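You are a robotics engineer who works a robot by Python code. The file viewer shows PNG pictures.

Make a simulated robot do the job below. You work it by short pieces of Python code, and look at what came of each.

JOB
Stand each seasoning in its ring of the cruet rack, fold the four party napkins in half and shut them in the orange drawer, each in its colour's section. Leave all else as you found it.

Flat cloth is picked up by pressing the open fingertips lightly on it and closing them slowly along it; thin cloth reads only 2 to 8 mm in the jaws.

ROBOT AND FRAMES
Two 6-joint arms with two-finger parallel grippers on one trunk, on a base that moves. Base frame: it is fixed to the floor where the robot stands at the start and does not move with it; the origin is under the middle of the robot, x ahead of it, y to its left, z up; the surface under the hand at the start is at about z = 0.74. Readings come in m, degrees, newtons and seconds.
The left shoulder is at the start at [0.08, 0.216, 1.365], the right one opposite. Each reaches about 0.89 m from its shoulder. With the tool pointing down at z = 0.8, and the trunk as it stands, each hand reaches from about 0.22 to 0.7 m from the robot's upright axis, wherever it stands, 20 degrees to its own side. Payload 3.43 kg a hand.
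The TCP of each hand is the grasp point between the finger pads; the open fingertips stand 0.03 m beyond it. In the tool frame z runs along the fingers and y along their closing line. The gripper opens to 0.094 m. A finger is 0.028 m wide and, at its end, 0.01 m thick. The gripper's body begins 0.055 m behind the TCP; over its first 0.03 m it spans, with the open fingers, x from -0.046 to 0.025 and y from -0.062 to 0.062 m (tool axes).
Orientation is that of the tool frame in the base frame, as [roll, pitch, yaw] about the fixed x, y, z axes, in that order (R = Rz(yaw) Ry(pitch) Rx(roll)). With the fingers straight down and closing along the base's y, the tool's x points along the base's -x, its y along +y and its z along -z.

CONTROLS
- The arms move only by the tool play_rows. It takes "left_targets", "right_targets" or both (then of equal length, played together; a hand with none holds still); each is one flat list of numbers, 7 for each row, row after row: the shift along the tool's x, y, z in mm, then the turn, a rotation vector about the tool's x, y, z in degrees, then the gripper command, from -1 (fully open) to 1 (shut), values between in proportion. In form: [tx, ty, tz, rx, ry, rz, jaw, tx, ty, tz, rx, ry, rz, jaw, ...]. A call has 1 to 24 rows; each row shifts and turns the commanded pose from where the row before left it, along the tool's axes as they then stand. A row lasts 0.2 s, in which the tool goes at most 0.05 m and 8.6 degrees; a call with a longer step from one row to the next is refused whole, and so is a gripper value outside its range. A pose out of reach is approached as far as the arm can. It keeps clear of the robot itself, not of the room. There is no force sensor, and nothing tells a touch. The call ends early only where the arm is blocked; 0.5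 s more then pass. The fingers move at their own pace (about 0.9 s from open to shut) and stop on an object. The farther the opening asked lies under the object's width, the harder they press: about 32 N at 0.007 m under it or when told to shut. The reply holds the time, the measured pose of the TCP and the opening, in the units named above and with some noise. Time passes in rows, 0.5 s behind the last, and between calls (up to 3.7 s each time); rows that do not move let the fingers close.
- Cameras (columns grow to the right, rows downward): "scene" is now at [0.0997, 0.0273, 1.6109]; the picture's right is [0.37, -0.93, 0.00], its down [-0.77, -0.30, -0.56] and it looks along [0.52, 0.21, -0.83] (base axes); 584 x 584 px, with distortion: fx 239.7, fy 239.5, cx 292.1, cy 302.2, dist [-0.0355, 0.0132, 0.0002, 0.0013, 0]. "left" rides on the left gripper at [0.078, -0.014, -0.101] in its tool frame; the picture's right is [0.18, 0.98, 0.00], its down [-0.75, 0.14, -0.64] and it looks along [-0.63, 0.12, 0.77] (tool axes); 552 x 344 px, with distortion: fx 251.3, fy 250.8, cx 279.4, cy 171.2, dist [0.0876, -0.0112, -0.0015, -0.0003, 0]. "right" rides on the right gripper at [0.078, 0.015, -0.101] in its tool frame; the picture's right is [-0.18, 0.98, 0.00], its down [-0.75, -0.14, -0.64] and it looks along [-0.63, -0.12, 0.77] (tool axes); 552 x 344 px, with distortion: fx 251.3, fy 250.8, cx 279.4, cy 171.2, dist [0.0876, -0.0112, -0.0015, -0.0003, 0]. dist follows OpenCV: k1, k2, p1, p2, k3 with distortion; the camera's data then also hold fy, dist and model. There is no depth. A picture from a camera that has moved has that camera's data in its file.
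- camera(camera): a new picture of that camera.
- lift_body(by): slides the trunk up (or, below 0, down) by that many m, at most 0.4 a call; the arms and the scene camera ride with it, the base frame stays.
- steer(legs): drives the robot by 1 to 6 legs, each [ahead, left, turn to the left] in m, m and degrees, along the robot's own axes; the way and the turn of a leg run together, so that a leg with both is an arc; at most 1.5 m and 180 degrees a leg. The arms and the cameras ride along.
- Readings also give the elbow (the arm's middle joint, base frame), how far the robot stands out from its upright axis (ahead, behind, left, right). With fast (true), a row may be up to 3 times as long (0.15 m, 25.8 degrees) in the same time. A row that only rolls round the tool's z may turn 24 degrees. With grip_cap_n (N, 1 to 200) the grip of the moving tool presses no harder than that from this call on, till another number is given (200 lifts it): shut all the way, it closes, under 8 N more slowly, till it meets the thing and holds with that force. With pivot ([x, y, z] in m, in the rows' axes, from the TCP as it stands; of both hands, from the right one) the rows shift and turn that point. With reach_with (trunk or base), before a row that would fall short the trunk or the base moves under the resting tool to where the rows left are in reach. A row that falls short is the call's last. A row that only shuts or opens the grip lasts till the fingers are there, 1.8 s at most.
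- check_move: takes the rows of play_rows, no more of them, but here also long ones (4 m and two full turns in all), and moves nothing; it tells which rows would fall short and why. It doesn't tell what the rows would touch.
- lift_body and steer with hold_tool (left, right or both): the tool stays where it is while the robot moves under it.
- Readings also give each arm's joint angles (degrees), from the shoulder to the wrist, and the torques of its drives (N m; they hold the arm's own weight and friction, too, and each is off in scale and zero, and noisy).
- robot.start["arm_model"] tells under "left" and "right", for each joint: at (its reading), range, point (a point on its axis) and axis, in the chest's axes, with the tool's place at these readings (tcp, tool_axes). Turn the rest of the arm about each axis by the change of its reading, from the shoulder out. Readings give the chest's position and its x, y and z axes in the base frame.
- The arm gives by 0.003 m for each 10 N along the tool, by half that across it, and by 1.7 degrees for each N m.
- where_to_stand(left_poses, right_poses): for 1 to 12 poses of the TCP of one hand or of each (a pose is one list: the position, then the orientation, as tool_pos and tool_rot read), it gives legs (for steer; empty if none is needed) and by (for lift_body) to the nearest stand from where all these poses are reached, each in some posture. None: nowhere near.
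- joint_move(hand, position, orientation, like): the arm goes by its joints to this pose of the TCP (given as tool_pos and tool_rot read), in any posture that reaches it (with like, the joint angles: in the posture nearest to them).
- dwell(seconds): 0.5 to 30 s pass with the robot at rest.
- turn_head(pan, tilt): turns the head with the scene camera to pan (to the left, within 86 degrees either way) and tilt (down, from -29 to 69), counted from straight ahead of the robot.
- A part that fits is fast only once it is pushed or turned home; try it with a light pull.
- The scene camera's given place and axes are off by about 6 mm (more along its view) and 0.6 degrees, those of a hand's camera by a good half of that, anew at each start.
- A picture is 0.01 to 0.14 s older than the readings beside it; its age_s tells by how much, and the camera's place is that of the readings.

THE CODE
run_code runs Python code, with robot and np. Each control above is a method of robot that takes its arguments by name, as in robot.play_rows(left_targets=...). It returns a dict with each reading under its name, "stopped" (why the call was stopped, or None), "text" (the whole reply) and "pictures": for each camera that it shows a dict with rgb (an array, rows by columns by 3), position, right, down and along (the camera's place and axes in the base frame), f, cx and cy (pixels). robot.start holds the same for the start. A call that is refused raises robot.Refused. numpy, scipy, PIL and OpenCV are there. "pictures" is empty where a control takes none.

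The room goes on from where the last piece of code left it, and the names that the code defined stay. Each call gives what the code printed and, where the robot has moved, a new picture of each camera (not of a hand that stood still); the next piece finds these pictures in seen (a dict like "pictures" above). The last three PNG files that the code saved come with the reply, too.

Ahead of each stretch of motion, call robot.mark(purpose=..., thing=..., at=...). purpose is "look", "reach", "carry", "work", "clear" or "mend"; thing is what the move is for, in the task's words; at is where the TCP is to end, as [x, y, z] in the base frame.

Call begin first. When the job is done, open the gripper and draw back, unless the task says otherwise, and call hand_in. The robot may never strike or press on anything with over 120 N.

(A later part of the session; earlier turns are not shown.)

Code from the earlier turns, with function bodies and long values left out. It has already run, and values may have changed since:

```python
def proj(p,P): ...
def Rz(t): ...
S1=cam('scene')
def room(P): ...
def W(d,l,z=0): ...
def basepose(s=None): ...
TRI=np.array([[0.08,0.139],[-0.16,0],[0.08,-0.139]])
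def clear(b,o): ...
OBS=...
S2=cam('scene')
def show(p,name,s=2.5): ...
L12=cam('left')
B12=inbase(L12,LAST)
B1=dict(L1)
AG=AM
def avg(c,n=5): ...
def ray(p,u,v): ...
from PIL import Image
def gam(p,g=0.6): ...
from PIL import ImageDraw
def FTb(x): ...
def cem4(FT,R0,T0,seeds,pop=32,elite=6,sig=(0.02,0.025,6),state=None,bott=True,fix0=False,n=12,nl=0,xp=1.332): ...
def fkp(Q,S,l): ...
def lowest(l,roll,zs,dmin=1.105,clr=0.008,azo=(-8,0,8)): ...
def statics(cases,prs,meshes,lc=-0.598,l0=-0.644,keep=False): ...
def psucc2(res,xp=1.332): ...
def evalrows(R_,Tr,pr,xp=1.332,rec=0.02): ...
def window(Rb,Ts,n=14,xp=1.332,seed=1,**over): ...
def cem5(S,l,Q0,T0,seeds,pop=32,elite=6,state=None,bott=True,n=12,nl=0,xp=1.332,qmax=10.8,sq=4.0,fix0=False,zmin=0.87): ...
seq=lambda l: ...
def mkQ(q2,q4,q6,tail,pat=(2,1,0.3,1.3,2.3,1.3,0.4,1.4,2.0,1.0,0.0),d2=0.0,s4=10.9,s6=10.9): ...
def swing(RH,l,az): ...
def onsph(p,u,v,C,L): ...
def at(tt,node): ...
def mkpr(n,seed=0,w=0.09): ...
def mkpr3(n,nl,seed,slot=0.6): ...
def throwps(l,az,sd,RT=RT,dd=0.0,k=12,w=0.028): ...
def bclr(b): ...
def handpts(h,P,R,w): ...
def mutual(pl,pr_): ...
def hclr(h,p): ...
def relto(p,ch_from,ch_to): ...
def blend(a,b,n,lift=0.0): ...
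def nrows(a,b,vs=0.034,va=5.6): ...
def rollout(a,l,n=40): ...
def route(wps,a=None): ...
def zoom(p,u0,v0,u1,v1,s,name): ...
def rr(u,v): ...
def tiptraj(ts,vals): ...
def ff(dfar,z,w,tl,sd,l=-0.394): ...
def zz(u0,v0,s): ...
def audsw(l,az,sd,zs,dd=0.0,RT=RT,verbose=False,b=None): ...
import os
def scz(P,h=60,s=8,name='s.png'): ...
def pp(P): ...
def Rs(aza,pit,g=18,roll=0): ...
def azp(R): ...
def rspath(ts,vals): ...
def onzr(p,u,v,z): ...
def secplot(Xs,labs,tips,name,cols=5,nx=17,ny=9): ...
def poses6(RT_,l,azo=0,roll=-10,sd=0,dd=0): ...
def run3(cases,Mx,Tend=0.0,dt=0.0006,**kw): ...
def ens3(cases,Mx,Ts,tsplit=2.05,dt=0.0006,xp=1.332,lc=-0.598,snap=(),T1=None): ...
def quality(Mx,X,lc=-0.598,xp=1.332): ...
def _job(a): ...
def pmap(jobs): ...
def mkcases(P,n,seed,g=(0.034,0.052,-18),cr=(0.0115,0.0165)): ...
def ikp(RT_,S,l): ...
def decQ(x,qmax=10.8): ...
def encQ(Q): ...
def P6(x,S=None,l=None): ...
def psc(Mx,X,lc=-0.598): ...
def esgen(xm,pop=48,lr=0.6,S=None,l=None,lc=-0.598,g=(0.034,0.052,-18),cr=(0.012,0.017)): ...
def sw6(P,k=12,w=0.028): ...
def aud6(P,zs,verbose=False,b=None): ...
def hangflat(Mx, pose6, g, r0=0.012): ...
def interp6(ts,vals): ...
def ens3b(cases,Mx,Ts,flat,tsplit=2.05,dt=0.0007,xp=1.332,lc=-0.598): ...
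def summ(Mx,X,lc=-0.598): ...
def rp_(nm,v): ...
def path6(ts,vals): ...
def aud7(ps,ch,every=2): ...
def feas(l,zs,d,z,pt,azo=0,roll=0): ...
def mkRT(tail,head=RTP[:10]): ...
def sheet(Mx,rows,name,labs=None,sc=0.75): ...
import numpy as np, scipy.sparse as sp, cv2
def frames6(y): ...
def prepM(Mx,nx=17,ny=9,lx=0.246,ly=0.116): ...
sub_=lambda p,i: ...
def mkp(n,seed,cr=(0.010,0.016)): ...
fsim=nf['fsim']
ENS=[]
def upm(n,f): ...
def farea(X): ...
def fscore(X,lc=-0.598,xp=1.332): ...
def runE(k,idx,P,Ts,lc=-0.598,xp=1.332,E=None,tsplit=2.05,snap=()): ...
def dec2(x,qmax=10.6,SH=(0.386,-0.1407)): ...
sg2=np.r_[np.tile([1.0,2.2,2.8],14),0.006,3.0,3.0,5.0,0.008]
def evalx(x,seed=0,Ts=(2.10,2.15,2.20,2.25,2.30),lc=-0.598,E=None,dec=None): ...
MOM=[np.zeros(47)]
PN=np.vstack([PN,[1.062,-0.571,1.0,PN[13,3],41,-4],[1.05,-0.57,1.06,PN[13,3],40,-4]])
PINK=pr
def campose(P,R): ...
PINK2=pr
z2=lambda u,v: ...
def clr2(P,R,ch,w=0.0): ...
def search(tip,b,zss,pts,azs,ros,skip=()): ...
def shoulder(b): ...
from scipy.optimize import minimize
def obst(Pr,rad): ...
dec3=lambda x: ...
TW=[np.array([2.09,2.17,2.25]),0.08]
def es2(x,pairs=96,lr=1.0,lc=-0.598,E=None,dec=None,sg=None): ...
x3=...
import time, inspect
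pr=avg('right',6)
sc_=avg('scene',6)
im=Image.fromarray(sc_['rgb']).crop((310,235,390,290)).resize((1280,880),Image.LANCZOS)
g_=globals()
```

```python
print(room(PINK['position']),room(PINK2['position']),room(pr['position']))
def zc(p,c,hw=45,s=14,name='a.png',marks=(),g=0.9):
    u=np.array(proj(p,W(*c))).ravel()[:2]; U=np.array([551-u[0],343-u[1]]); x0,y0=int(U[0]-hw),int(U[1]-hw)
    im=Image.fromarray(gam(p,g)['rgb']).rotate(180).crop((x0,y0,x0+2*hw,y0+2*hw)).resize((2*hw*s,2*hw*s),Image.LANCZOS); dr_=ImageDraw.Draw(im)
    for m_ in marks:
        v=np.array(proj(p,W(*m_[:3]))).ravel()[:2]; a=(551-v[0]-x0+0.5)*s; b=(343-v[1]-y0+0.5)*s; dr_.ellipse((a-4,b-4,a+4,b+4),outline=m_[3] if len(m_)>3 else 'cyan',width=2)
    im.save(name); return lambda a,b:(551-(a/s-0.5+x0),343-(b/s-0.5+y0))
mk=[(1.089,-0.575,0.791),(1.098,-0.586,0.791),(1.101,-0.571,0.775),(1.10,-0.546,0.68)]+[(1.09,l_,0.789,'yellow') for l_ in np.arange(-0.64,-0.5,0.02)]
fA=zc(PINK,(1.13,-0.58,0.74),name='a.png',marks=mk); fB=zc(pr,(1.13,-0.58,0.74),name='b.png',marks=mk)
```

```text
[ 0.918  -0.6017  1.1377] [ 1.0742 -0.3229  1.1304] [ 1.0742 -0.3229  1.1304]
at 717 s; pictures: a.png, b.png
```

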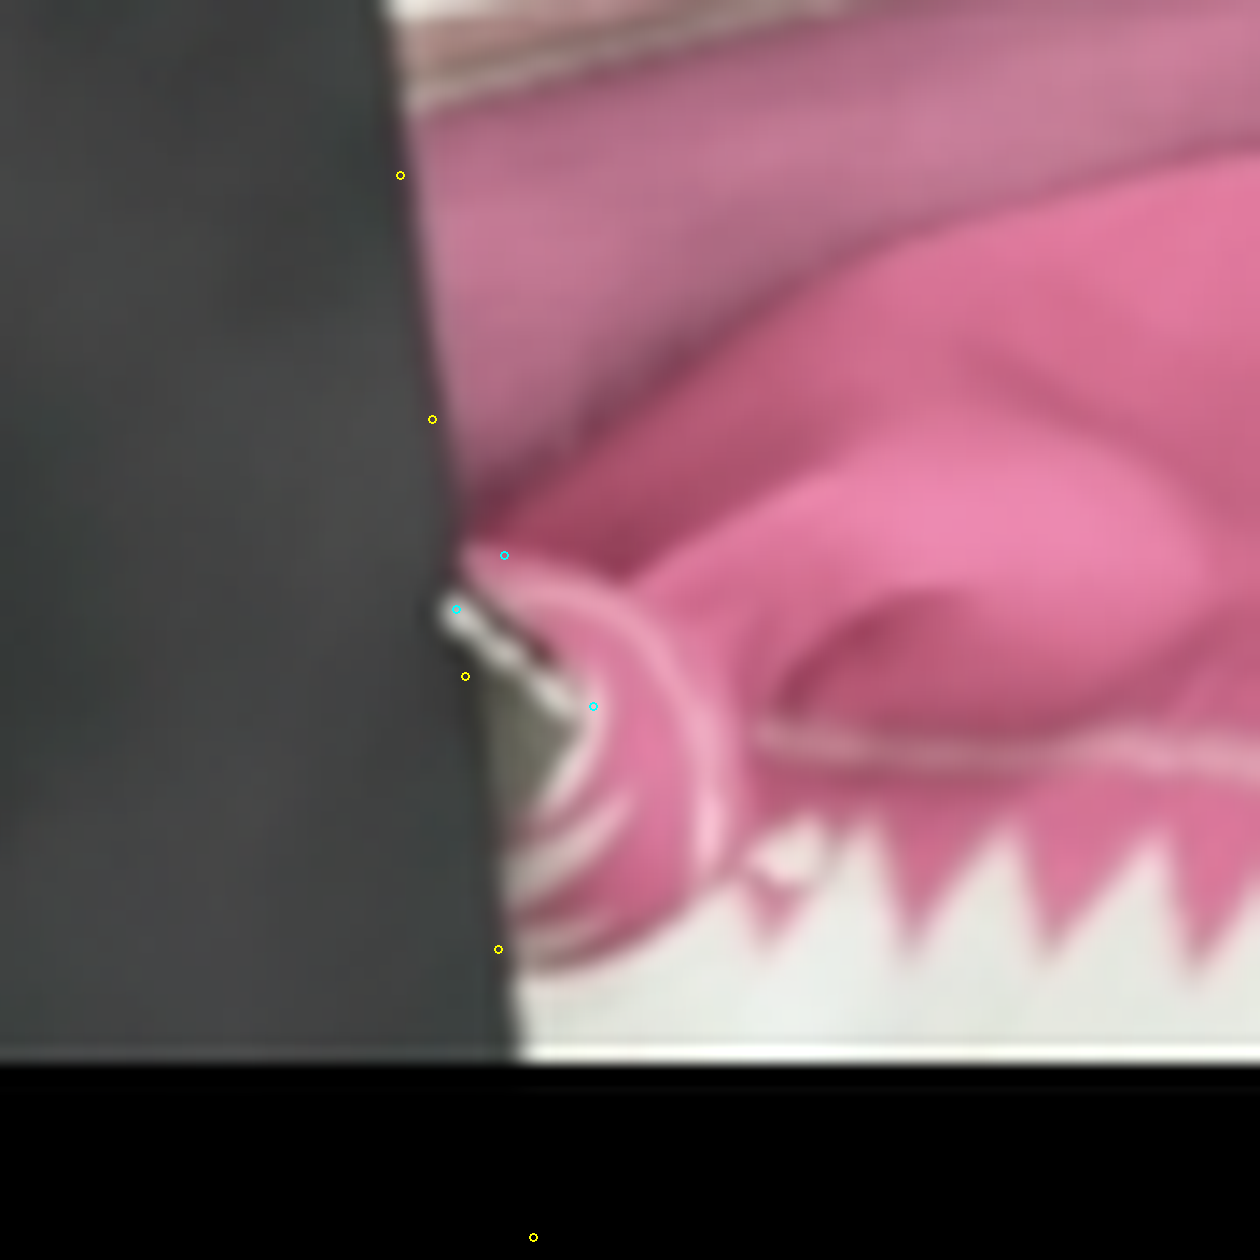

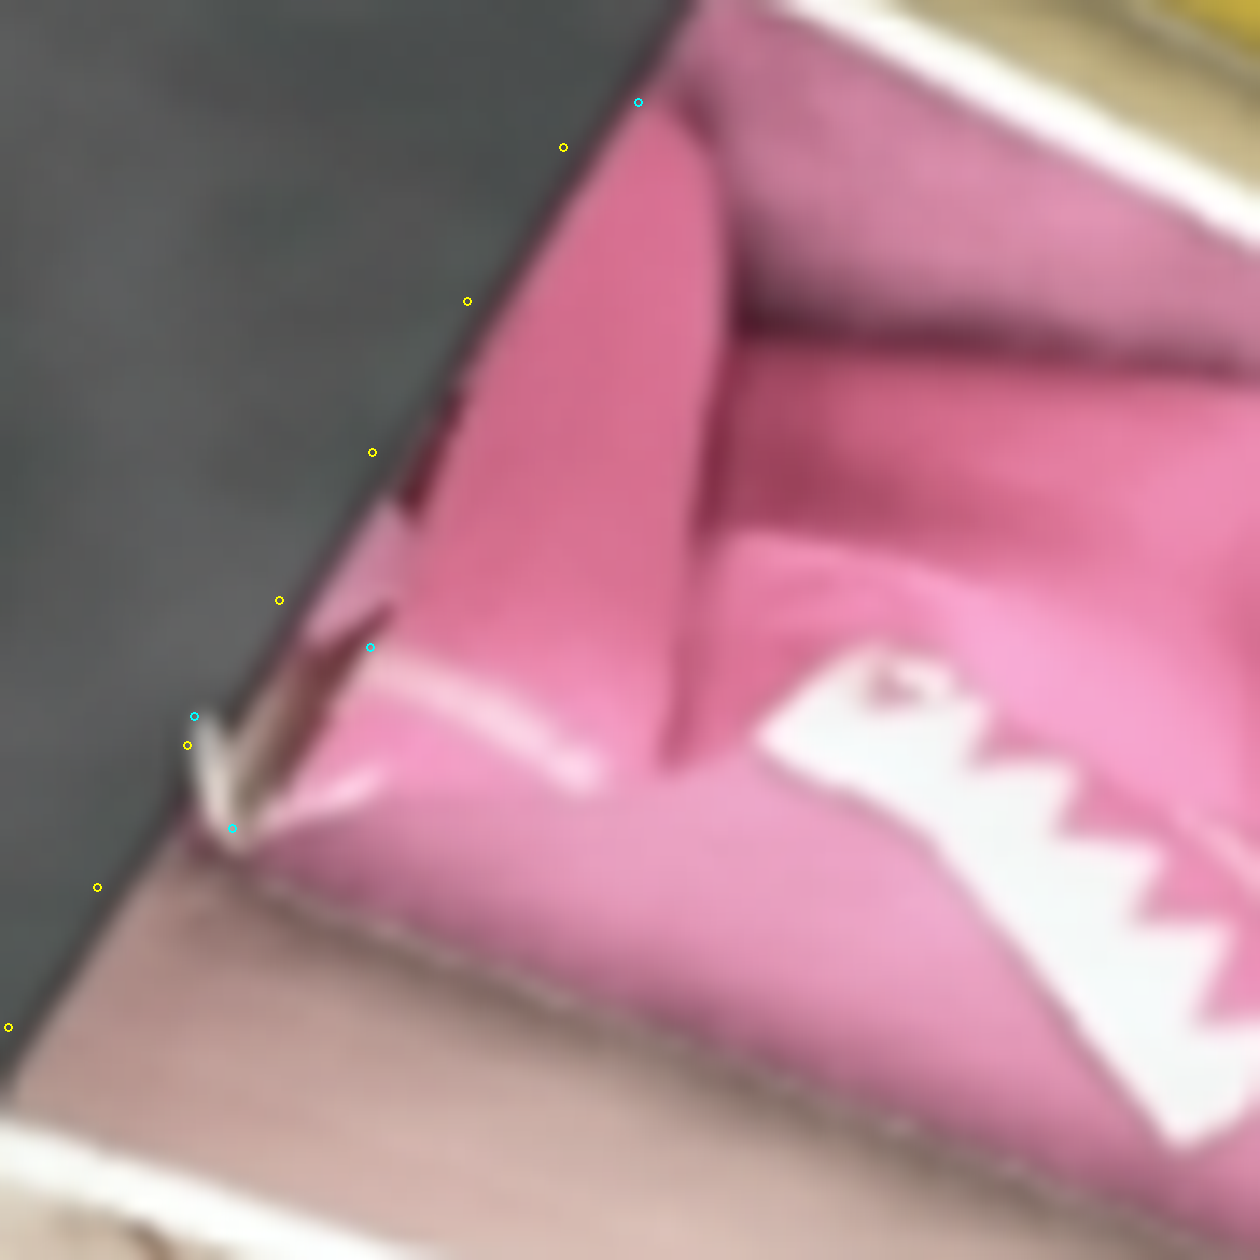

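```python
def rayr(p,uv):
    d_=ray(p,*uv); d_=d_[1] if isinstance(d_,tuple) else d_
    o_=np.array(p['position']); return room(o_), room(o_+np.array(d_).ravel())-room(o_)
def epim(pa,uva,pb,curve):
    oa,da=rayr(pa,uva); best=None
    cv=np.array(curve,float); tt_=np.linspace(0,len(cv)-1,200); cu=np.c_[np.interp(tt_,np.arange(len(cv)),cv[:,0]),np.interp(tt_,np.arange(len(cv)),cv[:,1])]
    o=[]
    for uv_ in cu:
        ob_,db=rayr(pb,uv_); s_=np.linalg.lstsq(np.c_[da,-db],ob_-oa,rcond=None)[0]; A_=oa+s_[0]*da; B__=ob_+s_[1]*db; o.append((np.linalg.norm(A_-B__),*(A_+B__)/2))
    o=np.array(o); return o[o[:,0].argmin()]
cA=[fA(*q) for q in [(485,565),(560,595),(640,630),(690,700),(712,780),(712,870)]]
for q in [(370,670),(450,695),(520,735),(555,758),(585,775)]: print(q,np.round(epim(pr,fB(*q),PINK,cA),4))
cA2=[fA(*q) for q in [(595,700),(590,740),(560,790),(540,815)]]
print('tooth',np.round(epim(pr,fB(380,775),PINK,[fA(635,790),fA(630,797)]),4))
print('corner',np.round(epim(pr,fB(237,845),PINK,[fA(570,710),fA(590,690),fA(595,730)]),4))
print('corner2',np.round(epim(pr,fB(203,718),PINK,[fA(450,610),fA(460,620)]),4))
print('zig',np.round(epim(pr,fB(890,685),PINK,[fA(765,930),fA(765,900)]),4))
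```

```text
(370, 670) [ 0.      1.1022 -0.5736  0.7751]
(450, 695) [ 1.0000e-04  1.1113e+00 -5.7770e-01  7.6800e-01]
(520, 735) [ 0.      1.1211 -0.585   0.7598]
(555, 758) [ 0.      1.1268 -0.5914  0.7522]
(585, 775) [ 0.      1.1326 -0.6006  0.7403]
tooth [ 0.0028  1.1109 -0.5924  0.767 ]
corner [ 0.0011  1.0988 -0.5879  0.7901]
corner2 [ 0.      1.0898 -0.5758  0.7897]
zig [ 0.0016  1.1693 -0.6094  0.6818]
at 717 s; pictures: none, as the robot has not moved
```

```python
tg_=np.array([1.115,-0.595])
for cl_ in (0.025,0.015,0.008,0.003):
    best_=None
    for hd_ in np.arange(20,75,2.):
        f_=minimize(lambda x:np.linalg.norm(shoulder([x[0],x[1],hd_])-tg_),[0.19,-0.02],constraints=[{'type':'ineq','fun':lambda x,o=o:clear(np.array([x[0],x[1],hd_]),o)-cl_} for o in OBS.values()],method='SLSQP')
        if f_.success and np.linalg.norm(f_.x-[0.2,-0.02])<0.12 and (best_ is None or f_.fun<best_[0]): best_=(f_.fun,*f_.x,hd_)
    b_=np.array(best_[1:]); print(cl_,np.round(best_,4),np.round(shoulder(b_),3),{k:round(float(clear(b_,o)),3) for k,o in OBS.items() if clear(b_,o)<0.06})
print(AG['right'])
```

```text
0.025 [ 8.278e-01  2.211e-01 -3.110e-02  4.200e+01] [ 0.425 -0.138] {'legN': 0.052, 'red': 0.025, 'legN3': 0.025, 'red2': 0.033}
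0.015 [ 8.085e-01  2.402e-01 -3.730e-02  4.200e+01] [ 0.444 -0.144] {'legN': 0.042, 'red': 0.015, 'legN3': 0.015, 'red2': 0.023}
0.008 [ 7.950e-01  2.535e-01 -4.170e-02  4.200e+01] [ 0.457 -0.149] {'legN': 0.035, 'red': 0.008, 'legN3': 0.008, 'red2': 0.016, 'red3': 0.054}
0.003 [ 0.7854  0.2636 -0.0425 40.    ] [ 0.463 -0.156] {'legN': 0.029, 'legN2': 0.059, 'red': 0.003, 'legN3': 0.003, 'red2': 0.01, 'red3': 0.049}
{'S': array([ 7.980e-02, -2.157e-01,  2.000e-04]), 'L1': np.float64(0.3643561032835871), 'L2': np.float64(0.31972247340467014), 'L3': np.float64(0.20500000000000002), 'o1': np.float64(5.838463371292141), 'o2': np.float64(-6.626226931312573), 'of': np.float64(0.006064585349278673), 'rng': array([[-107. ,  107. ],
       [ -11.5,  124. ],
       [   0. ,    0. ],
       [  48.3,  147. ],
       [-164. ,  164. ],
       [-115. ,  115. ],
       [-172. ,  172. ]]), 'sg': -1}
at 717 s; pictures: none, as the robot has not moved
```

```python
pl=avg('left',3); show(gam(pl,0.8),'a.png',2.5)
print(room(pl['position']), room(pl['position']+np.array(pl['along']))-room(pl['position']))
print([ (k,np.round(room(v['position']),2).tolist(),np.round(room(v['position']+np.array(v['along']))-room(v['position']),2).tolist()) for k,v in list(g_.items()) if isinstance(v,dict) and 'rgb' in v and 'position' in v and np.asarray(v['rgb']).shape[0]==344])
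```

```text
[0.368  0.4833 0.9284] [ 0.1358  0.7641 -0.6306]
[('R3', [0.82, 0.42, 1.12], [0.63, -0.12, -0.77]), ('L4', [0.92, 0.63, 1.13], [-0.45, 0.45, -0.77]), ('L6', [0.82, 0.73, 1.13], [-0.59, 0.26, -0.77]), ('pr', [1.07, -0.32, 1.13], [0.37, -0.25, -0.9]), ('pl', [0.37, 0.48, 0.93], [0.14, 0.76, -0.63]), ('R7', [1.2, 0.03, 1.16], [-0.25, -0.9, -0.37]), ('R8', [1.2, 0.03, 0.87], [-0.25, -0.89, -0.37]), ('R9', [1.16, -0.0, 0.78], [-0.28, -0.87, -0.41]), ('R10', [1.19, -0.0, 0.78], [-0.25, -0.87, -0.43]), ('R11', [1.25, -0.0, 0.78], [-0.2, -0.87, -0.45]), ('R12', [1.25, 0.01, 1.06], [-0.2, -0.87, -0.44]), ('L12', [0.85, 0.65, 0.98], [-0.59, 0.25, -0.77]), ('B12', [0.37, -0.1, 0.98], [-0.15, 0.6, -0.79]), ('B1', [0.43, -0.05, 1.12], [-0.16, 0.62, -0.77]), ('R13', [0.52, -0.35, 1.01], [0.41, -0.91, -0.09]), ('R14', [0.52, -0.35, 0.94], [0.41, -0.91, -0.09]), ('R15', [0.5, -0.35, 0.86], [0.42, -0.91, -0.06]), ('R16', [0.5, -0.35, 0.86], [0.42, -0.91, -0.06]), ('TC', [0.08, -0.03, -0.1], [-0.6, 0.22, 0.77]), ('pic', [0.95, -0.58, 1.11], [0.96, 0.15, -0.24]), ('R17', [0.67, -0.43, 1.0], [0.55, -0.83, -0.06]), ('R18', [0.83, -0.62, 1.05], [0.63, -0.78, -0.06]), ('R19', [0.83, -0.62, 0.9], [0.63, -0.78, -0.06]), ('R20', [0.83, -0.62, 0.88], [0.63, -0.78, -0.06]), ('R21', [0.83, -0.62, 0.87], [0.63, -0.78, -0.06]), ('R22', [0.9, -0.36, 0.95], [0.77, -0.52, -0.35]), ('RP', [0.62, -0.34, 0.95], [0.65, -0.76, -0.07]), ('RHo', [0.82, -0.48, 0.91], [0.75, -0.66, -0.04]), ('RHt', [0.82, -0.42, 0.95], [0.7, -0.6, -0.39]), ('RHb', [0.75, -0.6, 0.94], [0.49, -0.82, -0.28]), ('RHg', [0.73, -0.51, 0.93], [0.68, -0.73, -0.01]), ('RHp', [0.73, -0.41, 0.93], [0.68, -0.73, -0.08]), ('HL1', [0.64, -0.12, 0.95], [0.12, -0.63, -0.77]), ('HR1', [0.63, -0.45, 0.95], [0.12, 0.63, -0.77]), ('HL2',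 [0.65, 0.15, 0.92], [0.12, -0.63, -0.77]), ('HR2', [0.64, -0.19, 0.92], [0.12, 0.63, -0.77]), ('HL3', [0.65, 0.16, 0.94], [0.11, -0.63, -0.77]), ('HR3', [0.64, -0.18, 0.92], [0.12, 0.63, -0.77]), ('HL4', [0.58, 0.17, 0.96], [0.12, -0.63, -0.77]), ('HR4', [0.6, -0.17, 0.96], [0.12, 0.63, -0.77]), ('HL5', [0.74, -0.1, 0.93], [0.14, -0.75, -0.64]), ('HR5', [0.74, -0.46, 0.95], [0.15, 0.63, -0.76]), ('HL6', [0.65, -0.1, 0.96], [0.27, -0.67, -0.69]), ('HR6', [0.61, -0.46, 0.96], [0.35, 0.63, -0.69]), ('HR9', [0.65, -0.1, 0.95], [0.64, -0.12, -0.76]), ('HL9', [0.81, 0.69, 0.97], [0.7, -0.3, -0.65]), ('HG', [0.6, -0.36, 1.2], [0.89, 0.37, -0.26]), ('HLo', [0.74, -0.13, 0.94], [0.12, -0.81, 0.57]), ('HL', [0.58, 0.12, 1.13], [0.46, 0.41, -0.78]), ('HR', [0.66, -0.2, 1.16], [0.73, 0.55, -0.41]), ('HRa', [0.67, -0.18, 0.92], [0.33, 0.81, 0.48]), ('HLa', [0.61, 0.16, 1.24], [0.83, -0.47, -0.28]), ('HLp', [0.79, -0.27, 1.29], [0.3, 0.53, -0.79]), ('HL0', [0.59, -0.2, 0.92], [-0.07, 0.63, -0.77]), ('Rr', [0.5, -0.67, 0.89], [0.51, 0.86, 0.02]), ('Ll', [0.52, -0.46, 0.93], [-0.06, 0.54, -0.84]), ('Rr0', [0.87, -0.23, 1.16], [0.95, 0.05, -0.3]), ('PURP', [0.94, -0.25, 1.11], [0.9, 0.1, -0.42]), ('sn1', [0.95, -0.58, 1.11], [0.96, 0.15, -0.24]), ('sn2', [0.95, -0.58, 1.11], [0.96, 0.15, -0.24]), ('sn3', [0.95, -0.58, 1.11], [0.96, 0.15, -0.24]), ('PINK', [0.92, -0.6, 1.14], [0.84, 0.33, -0.44]), ('PINK2', [1.07, -0.32, 1.13], [0.37, -0.25, -0.9])]
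at 717 s; pictures: a.png
```

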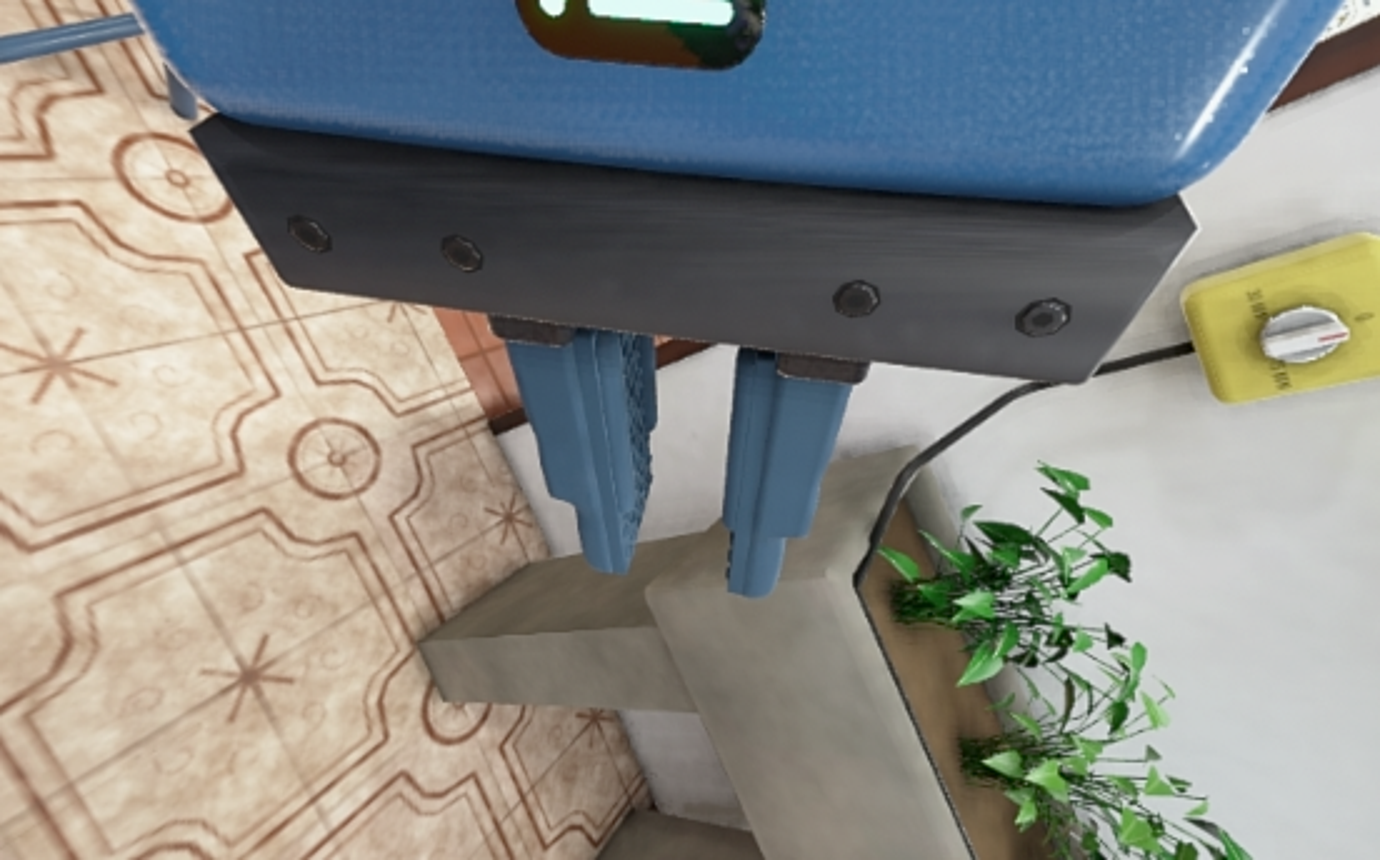

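```python
ims_=[Image.fromarray(gam(g_[k],0.7)['rgb']).rotate(180) for k in ('L4','L6','L12','B12','B1','HL9')]
sh_=Image.new('RGB',(552*2,344*3))
for i_,im in enumerate(ims_): sh_.paste(im,((i_%2)*552,(i_//2)*344))
sh_.resize((1490,1393),Image.BICUBIC).save('a.png')
print([(k,np.round(room(v['position']),2).tolist(),np.round(room(v['position']+np.array(v['along']))-room(v['position']),2).tolist()) for k,v in list(g_.items()) if isinstance(v,dict) and 'rgb' in v and 'position' in v and np.asarray(v['rgb']).shape[0]==584])
```

```text
[('P1', [0.09, 0.05, 1.63], [0.54, 0.61, -0.57]), ('P2', [-0.0, -0.11, 1.63], [-0.23, -0.79, -0.57]), ('S1', [0.1, -0.02, 1.74], [0.57, -0.07, -0.82]), ('S2', [0.19, 0.25, 1.74], [0.5, -0.01, -0.87]), ('S3', [0.65, 0.48, 1.73], [0.48, -0.01, -0.88]), ('S', [0.17, -0.12, 1.57], [0.41, -0.24, -0.88]), ('S7', [0.24, -0.02, 1.6], [0.49, -0.11, -0.87]), ('S8', [0.24, -0.02, 1.48], [0.49, -0.11, -0.87]), ('S9', [0.24, -0.02, 1.58], [0.49, -0.11, -0.87]), ('Sa', [0.24, -0.02, 1.58], [0.49, -0.11, -0.87]), ('ps_', [0.17, -0.12, 1.57], [0.41, -0.24, -0.88]), ('sc_', [0.3, -0.02, 1.32], [0.74, -0.19, -0.64]), ('sn1s', [0.3, -0.03, 1.32], [0.74, -0.19, -0.64]), ('sn2s', [0.3, -0.02, 1.32], [0.74, -0.19, -0.64])]
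at 717 s; pictures: a.png
```

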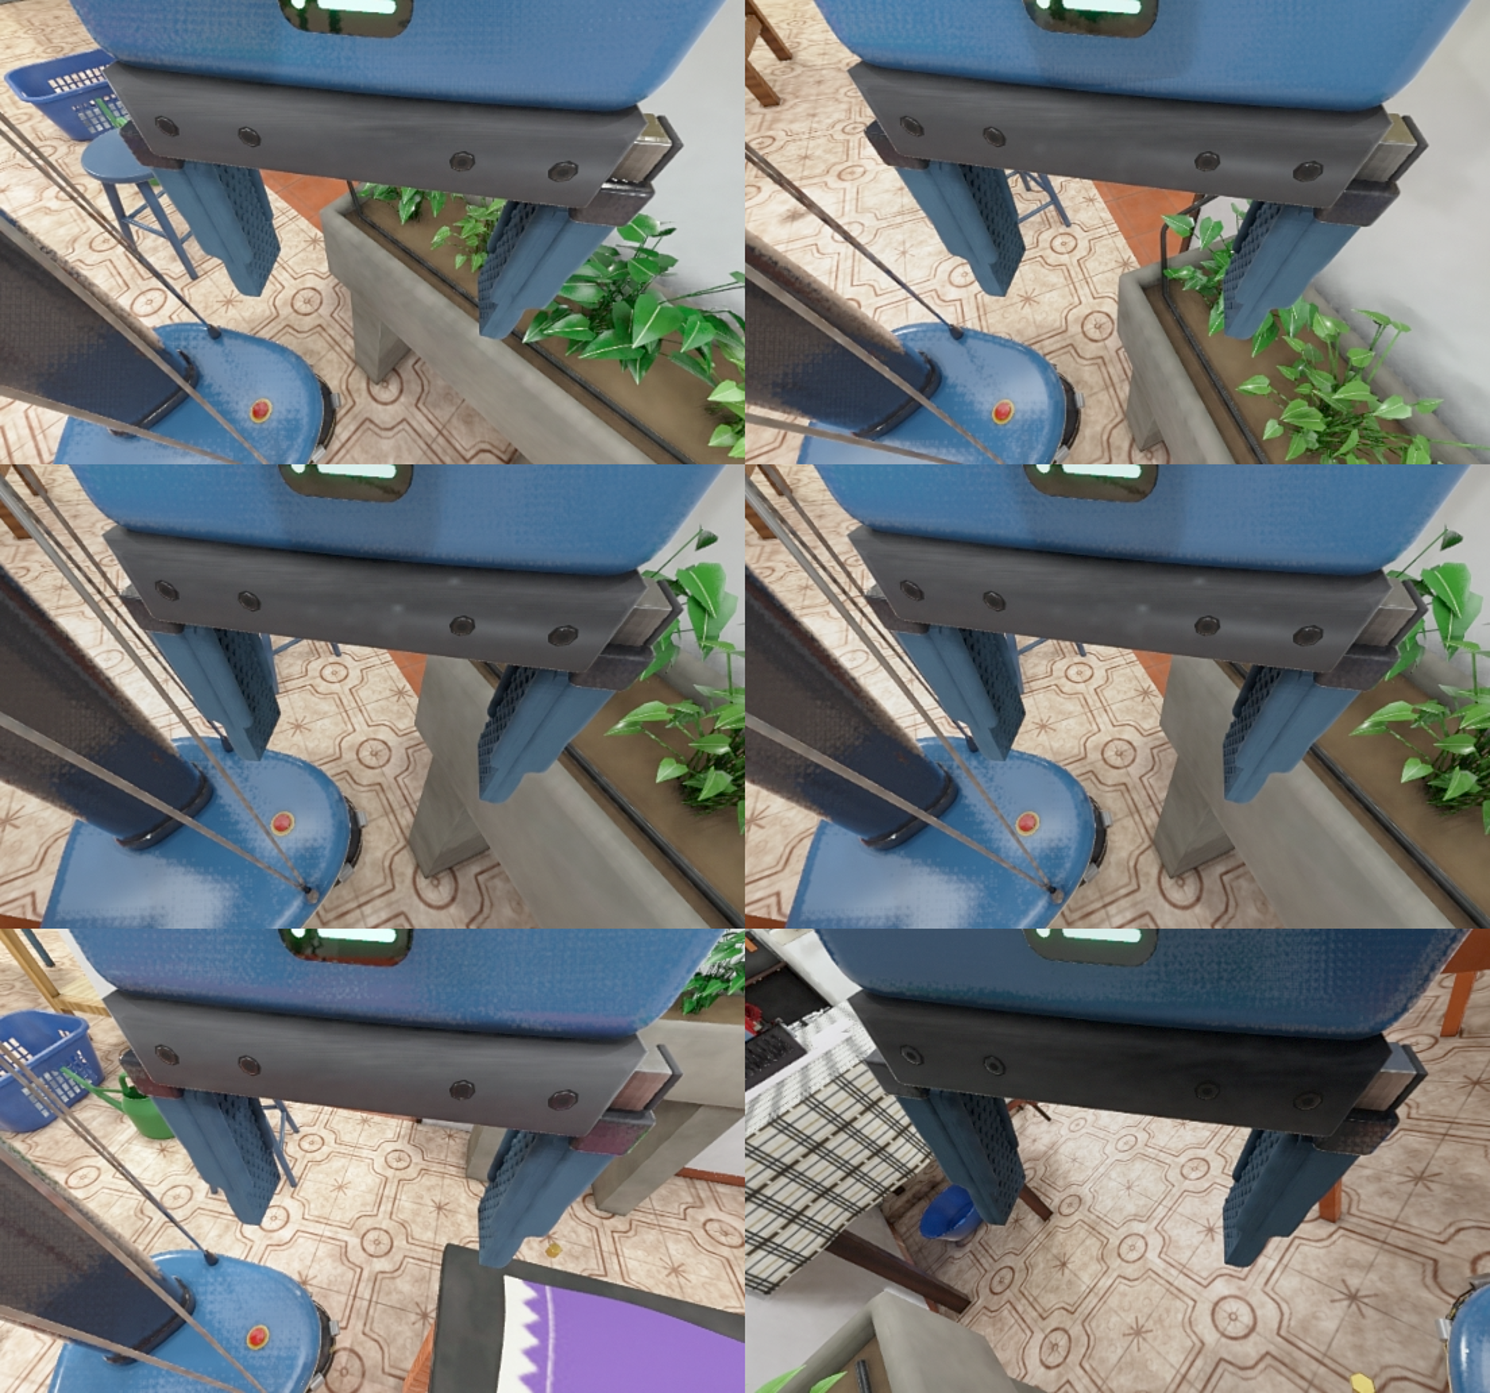

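```python
def scm(p,c,hw=50,s=12,name='a.png',marks=(),g=0.7,lines=()):
    u=np.array(proj(p,W(*c))).ravel()[:2]; x0,y0=int(u[0]-hw),int(u[1]-hw)
    im=Image.fromarray(gam(p,g)['rgb']).crop((x0,y0,x0+2*hw,y0+2*hw)).resize((2*hw*s,2*hw*s),Image.LANCZOS); dr_=ImageDraw.Draw(im)
    def pp_(m_):
        v=np.array(proj(p,W(*m_[:3]))).ravel()[:2]; return ((v[0]-x0+0.5)*s,(v[1]-y0+0.5)*s)
    for m_ in marks:
        a,b=pp_(m_); dr_.ellipse((a-3,b-3,a+3,b+3),outline=m_[3] if len(m_)>3 else 'cyan',width=2)
    im.save(name); return lambda a,b:(a/s-0.5+x0,b/s-0.5+y0)
mk=[(d_,l_,z_,c_) for (d_,l_,c_) in ((0.37,-0.283,'cyan'),(0.41,-0.283,'yellow'),(0.37,-0.323,'lime')) for z_ in np.arange(0,0.75,0.1)]
fA=scm(S1,(0.38,-0.29,0.3),name='a.png',marks=mk); fB=scm(S2,(0.38,-0.29,0.3),name='b.png',marks=mk)
mk=[(d_,l_,z_,c_) for (d_,l_,c_) in ((0.492,0.082,'cyan'),(0.492,0.122,'yellow')) for z_ in np.arange(0,0.75,0.1)]
def rim(b,z,n=120):
    o=[]
    for a_ in np.linspace(0,2*np.pi,n,endpoint=False):
        u_=np.array([np.cos(a_),np.sin(a_)]); p_=TRI[(TRI@u_).argmax()]+0.172*u_; o.append((*(np.array(b[:2])+Rz(np.radians(b[2]))[:2,:2]@p_),z,'red'))
    return o
fC=scm(sc_,(0.47,0.1,0.3),hw=70,s=9,name='c.png',marks=mk+rim(basepose(),0.1)+[q[:3]+('white',) for q in rim(basepose(),0.2)])
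```

```text
at 717 s; pictures: a.png, b.png, c.png
```

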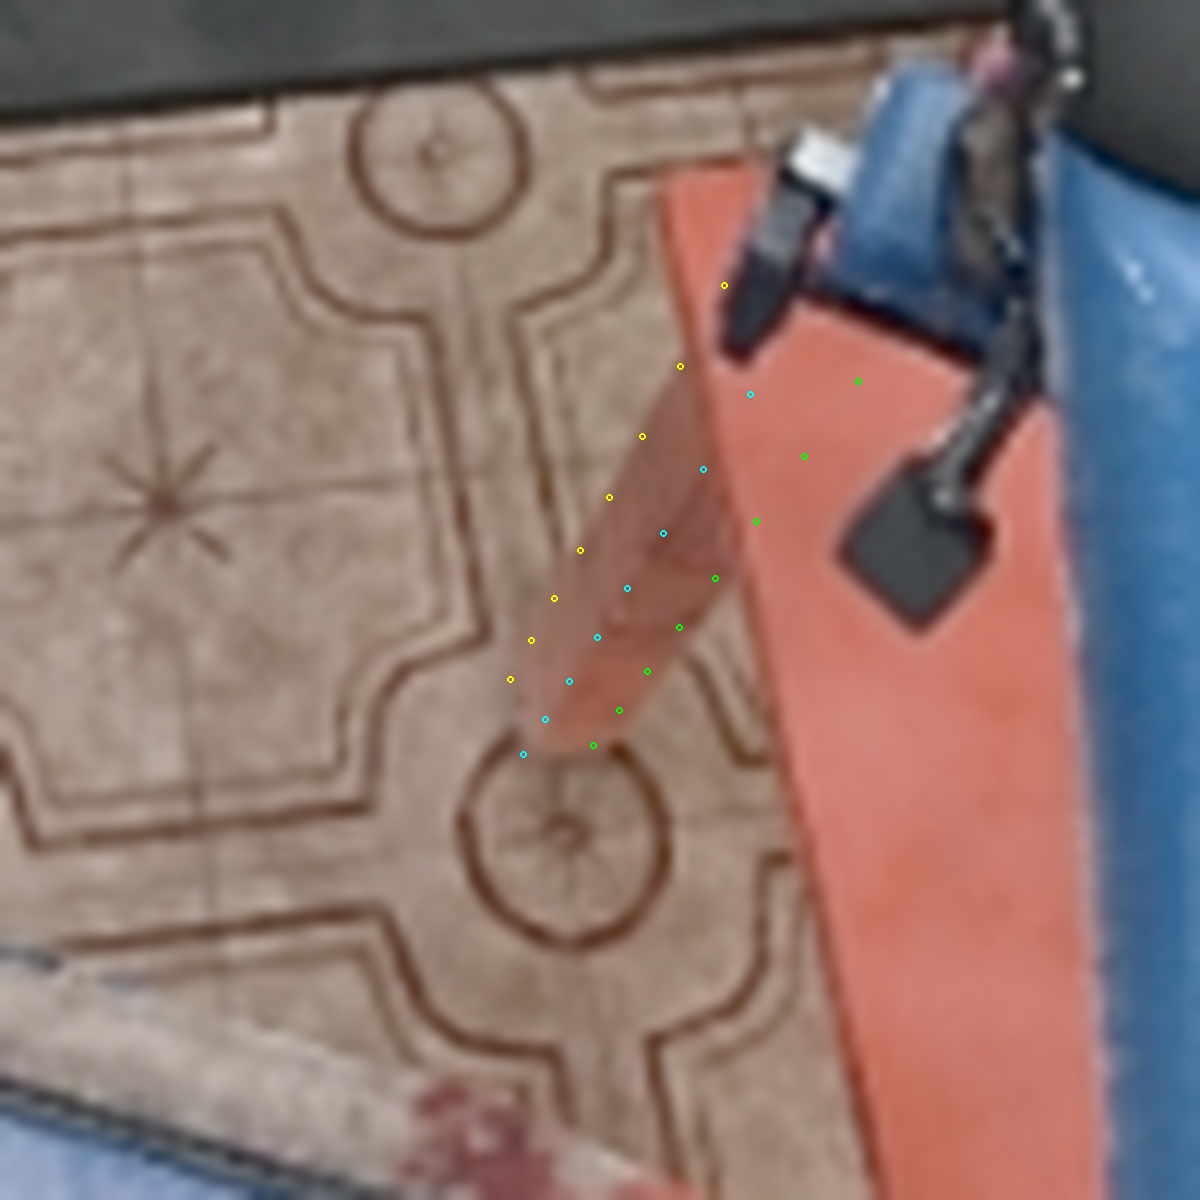

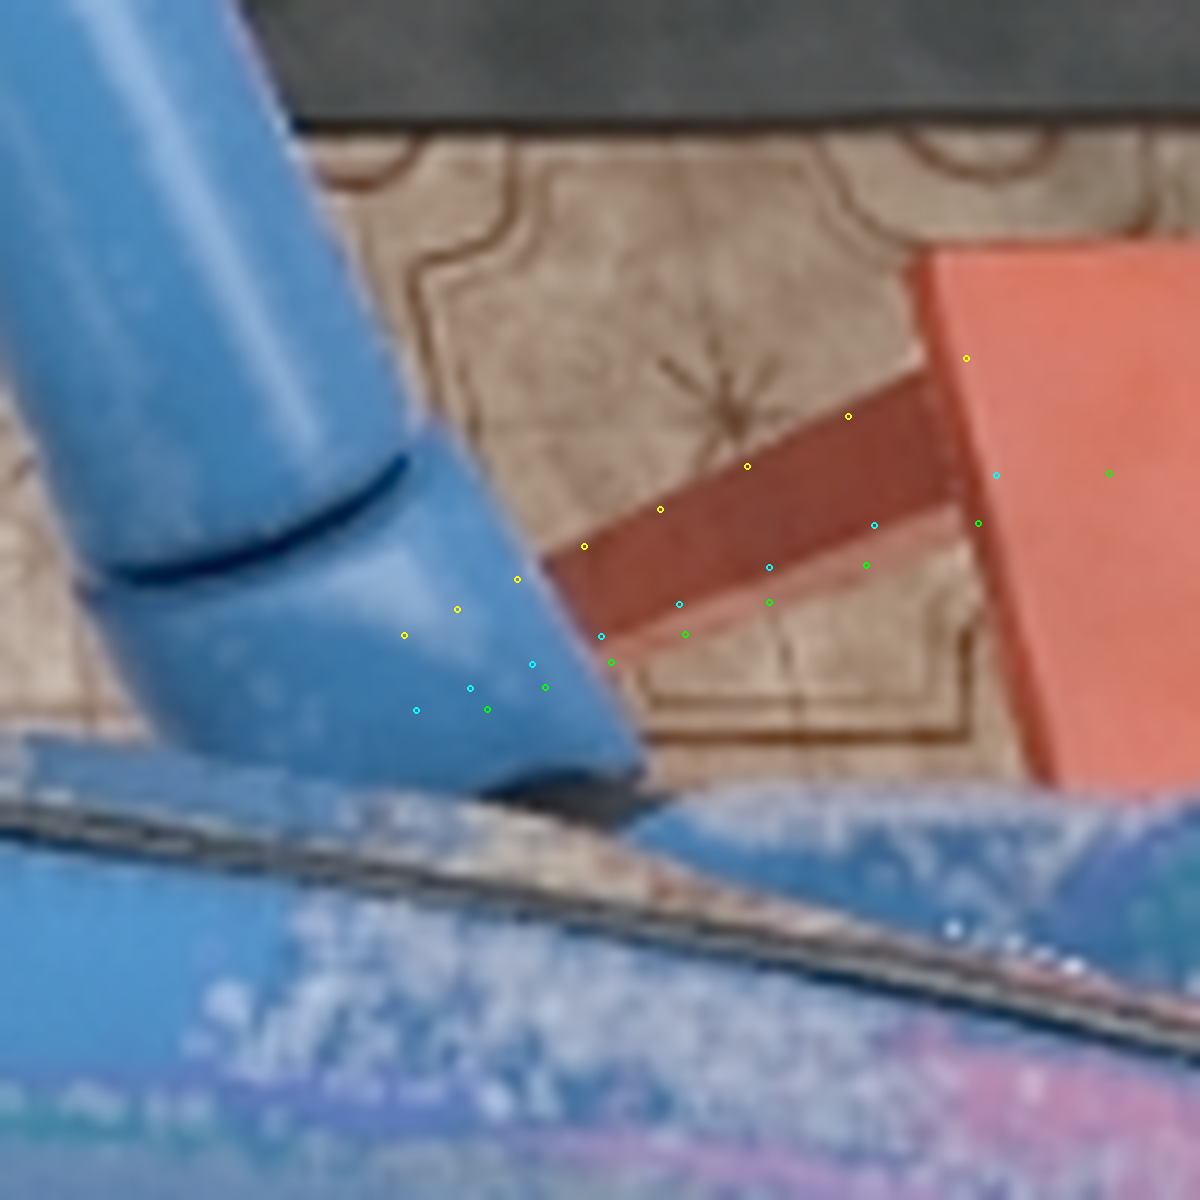

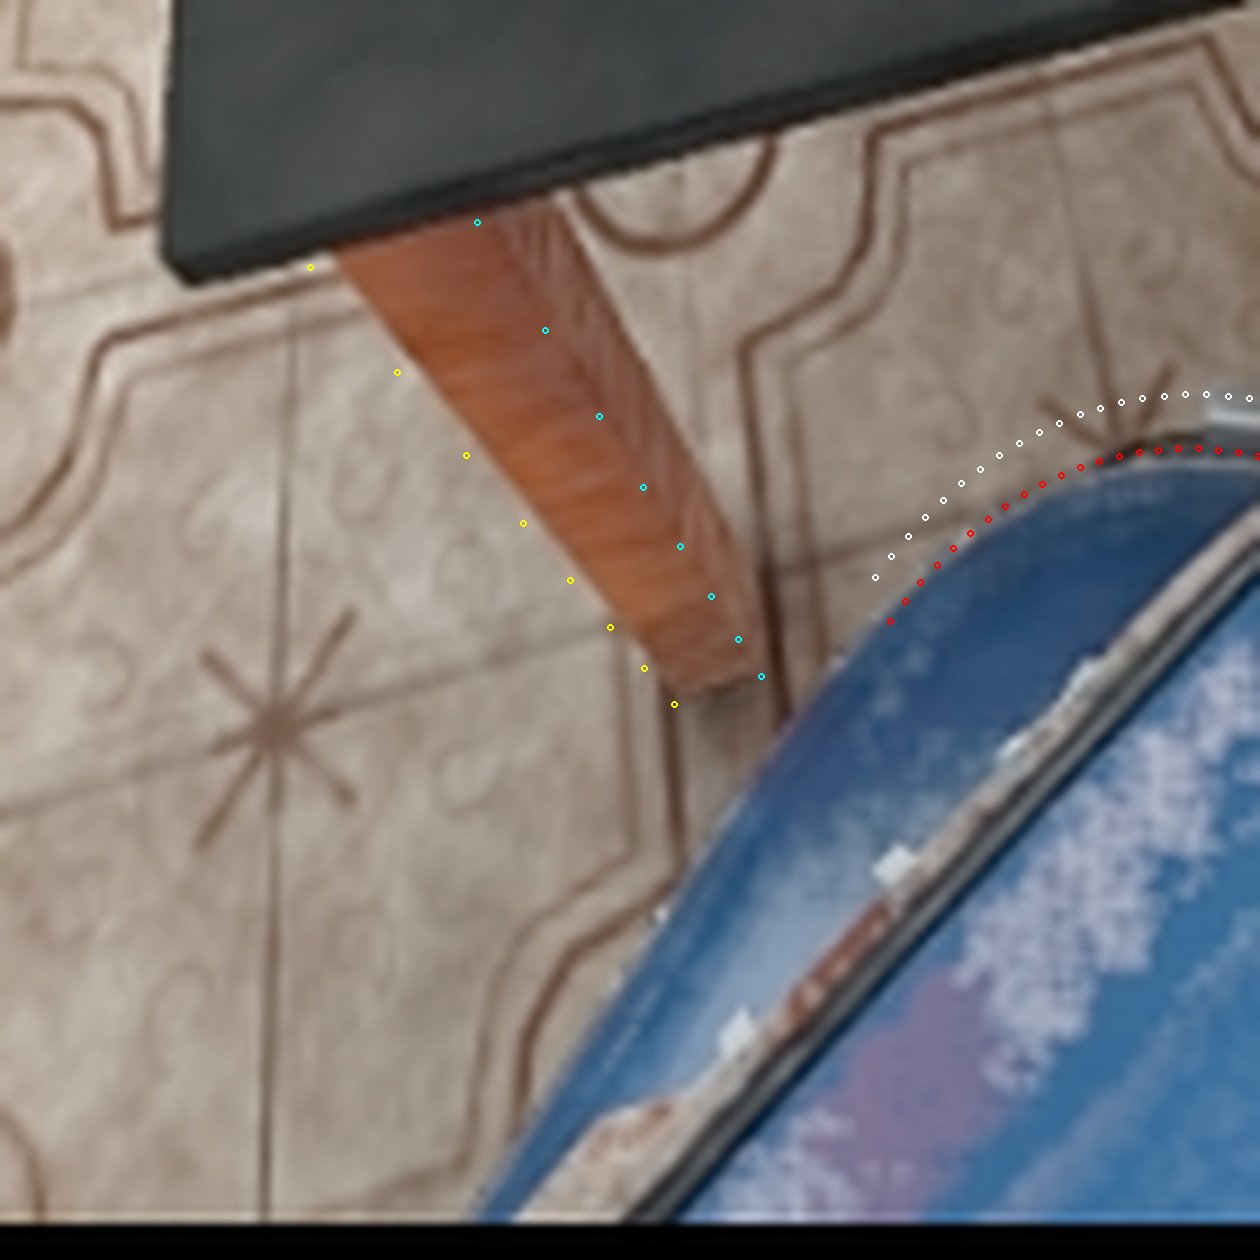

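```python
B4=(0.250,-0.0405,42.0); SH4=shoulder(B4); print(SH4,bclr(B4),os.cpu_count())
dec4=lambda x:dec2(x,SH=SH4)
t0_=time.time(); print(np.round(x3[42:],3)); 
o0=evalx(x3,dec=dec3,Ts=(2.08,2.13,2.18,2.23,2.28,2.33)); o1=evalx(x3,dec=dec4,Ts=(2.08,2.13,2.18,2.23,2.28,2.33)); print(time.time()-t0_)
for tp_ in [(1.112,-0.596,0.774),(1.118,-0.60,0.770),(1.125,-0.604,0.765)]:
    print(tp_,search(tp_,B4,(1.03,1.06,1.09),(44,47,50,53),(-30,-34,-38,-42),(0,)))
```

```text
[ 0.45363443 -0.14739972] 0.009809547044489553 2
[-0.584 -7.767  5.896 -7.926  1.073]
p [0.74 0.72 0.72 0.78 0.8  0.45] area [0.81 0.8  0.81 0.85 0.85 0.65] l -0.595+-0.010 yaw -8.2 out 0.03 hit 0.004
p [0.6  0.44 0.44 0.49 0.66 0.65] area [0.73 0.68 0.67 0.71 0.79 0.74] l -0.600+-0.010 yaw -8.7 out 0.06 hit 0.000
90.98992872238159
(1.112, -0.596, 0.774) [(0.015, 'teal', 0.0, 1.03, 50, -34, 0, 0.5), (0.011, 'teal', 0.0, 1.06, 47, -30, 0, 2.1), (0.011, 'table', 0.0, 1.06, 47, -34, 0, 2.4)]
(1.118, -0.6, 0.77) [(0.007, 'table', 0.0, 1.03, 47, -38, 0, 0.5), (0.005, 'teal', 0.0, 1.03, 47, -34, 0, 0.8), (0.001, 'teal', 0.0, 1.06, 44, -30, 0, 1.6)]
(1.125, -0.604, 0.765) []
at 717 s; pictures: none, as the robot has not moved
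```

```python
print(sg2[:3],sg2[42:],len(ENS[0][0]['c']))
x4=x3.copy(); MOM[0]=0*MOM[0]; TW[0]=np.array([2.09,2.18,2.27]); TW[1]=0.08
t0_=time.time()
while time.time()-t0_<480:
    x4=es2(x4,pairs=96,lr=1.0,lc=-0.598,dec=dec4)
print(time.time()-t0_); print(np.round(dec4(x4)[0],3))
```

```text
[1.  2.2 2.8] [0.006 3.    3.    5.    0.008] 100
0.56 0.54 0.62 0.60 0.63 0.63 0.66 0.66 0.64 0.67 0.67 0.67 0.70 0.69 0.68 0.70 0.67 0.69 0.68 0.70 508.3843095302582
[[  1.05   -0.58    1.125 -30.378  36.848 -14.96 ]
 [  1.093  -0.585   1.135 -28.868  31.751 -14.96 ]
 [  1.126  -0.59    1.156 -27.789  26.026 -14.96 ]
 [  1.104  -0.587   1.189 -28.491  24.087 -14.96 ]
 [  1.063  -0.582   1.202 -29.899  25.202 -14.96 ]
 [  1.066  -0.582   1.27  -29.795  17.611 -14.96 ]
 [  1.117  -0.589   1.216 -28.054  20.805 -14.96 ]
 [  1.097  -0.586   1.179 -28.725  27.043 -14.96 ]
 [  1.06   -0.581   1.13  -30.009  35.044 -14.96 ]
 [  1.065  -0.582   1.123 -29.844  41.681 -14.96 ]
 [  1.105  -0.587   1.055 -28.449  41.487 -14.96 ]
 [  1.135  -0.591   1.094 -27.496  31.168 -14.96 ]
 [  1.116  -0.588   0.976 -28.107  43.701 -14.96 ]
 [  1.098  -0.586   0.978 -28.675  46.085 -14.96 ]]
at 717 s; pictures: none, as the robot has not moved
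```

```python
print(B12['position'],B1['position'],L12['position'])
def rimb(z,r_=0.172,n=90):
    o=[]
    for a_ in np.linspace(0,2*np.pi,n,endpoint=False):
        u_=np.array([np.cos(a_),np.sin(a_)]); o.append([*(TRI[(TRI@u_).argmax()]+r_*u_),z])
    o=np.array(o); return np.vstack([o]+[np.linspace(o[i],o[(i+1)%n],14) for i in range(n) if np.linalg.norm(o[i]-o[(i+1)%n])>0.1])
def ovl(p,box_,s,name,sets):
    im=Image.fromarray(gam(p,0.6)['rgb']).rotate(180).crop(box_).resize(((box_[2]-box_[0])*s,(box_[3]-box_[1])*s),Image.LANCZOS); dr_=ImageDraw.Draw(im)
    for P_s,c_ in sets:
        for q in P_s:
            v=np.array(proj(p,np.array(q))).ravel(); a=(551-v[0]-box_[0]+0.5)*s; b=(343-v[1]-box_[1]+0.5)*s; dr_.ellipse((a-2,b-2,a+2,b+2),fill=c_)
    im.save(name); return lambda a,b:(551-(a/s-0.5+box_[0]),343-(b/s-0.5+box_[1]))
fA=ovl(B12,(0,150,300,344),5,'a.png',[(rimb(0.1),'red'),(rimb(0.2),'white')]); fB=ovl(B1,(0,150,300,344),5,'b.png',[(rimb(0.1),'red'),(rimb(0.2),'white')])
```

```text
[0.3681812  0.10816493 0.98302866] [0.39446355 0.18087139 1.12349419] [0.39345735 0.99322084 0.97888254]
at 717 s; pictures: a.png, b.png
```

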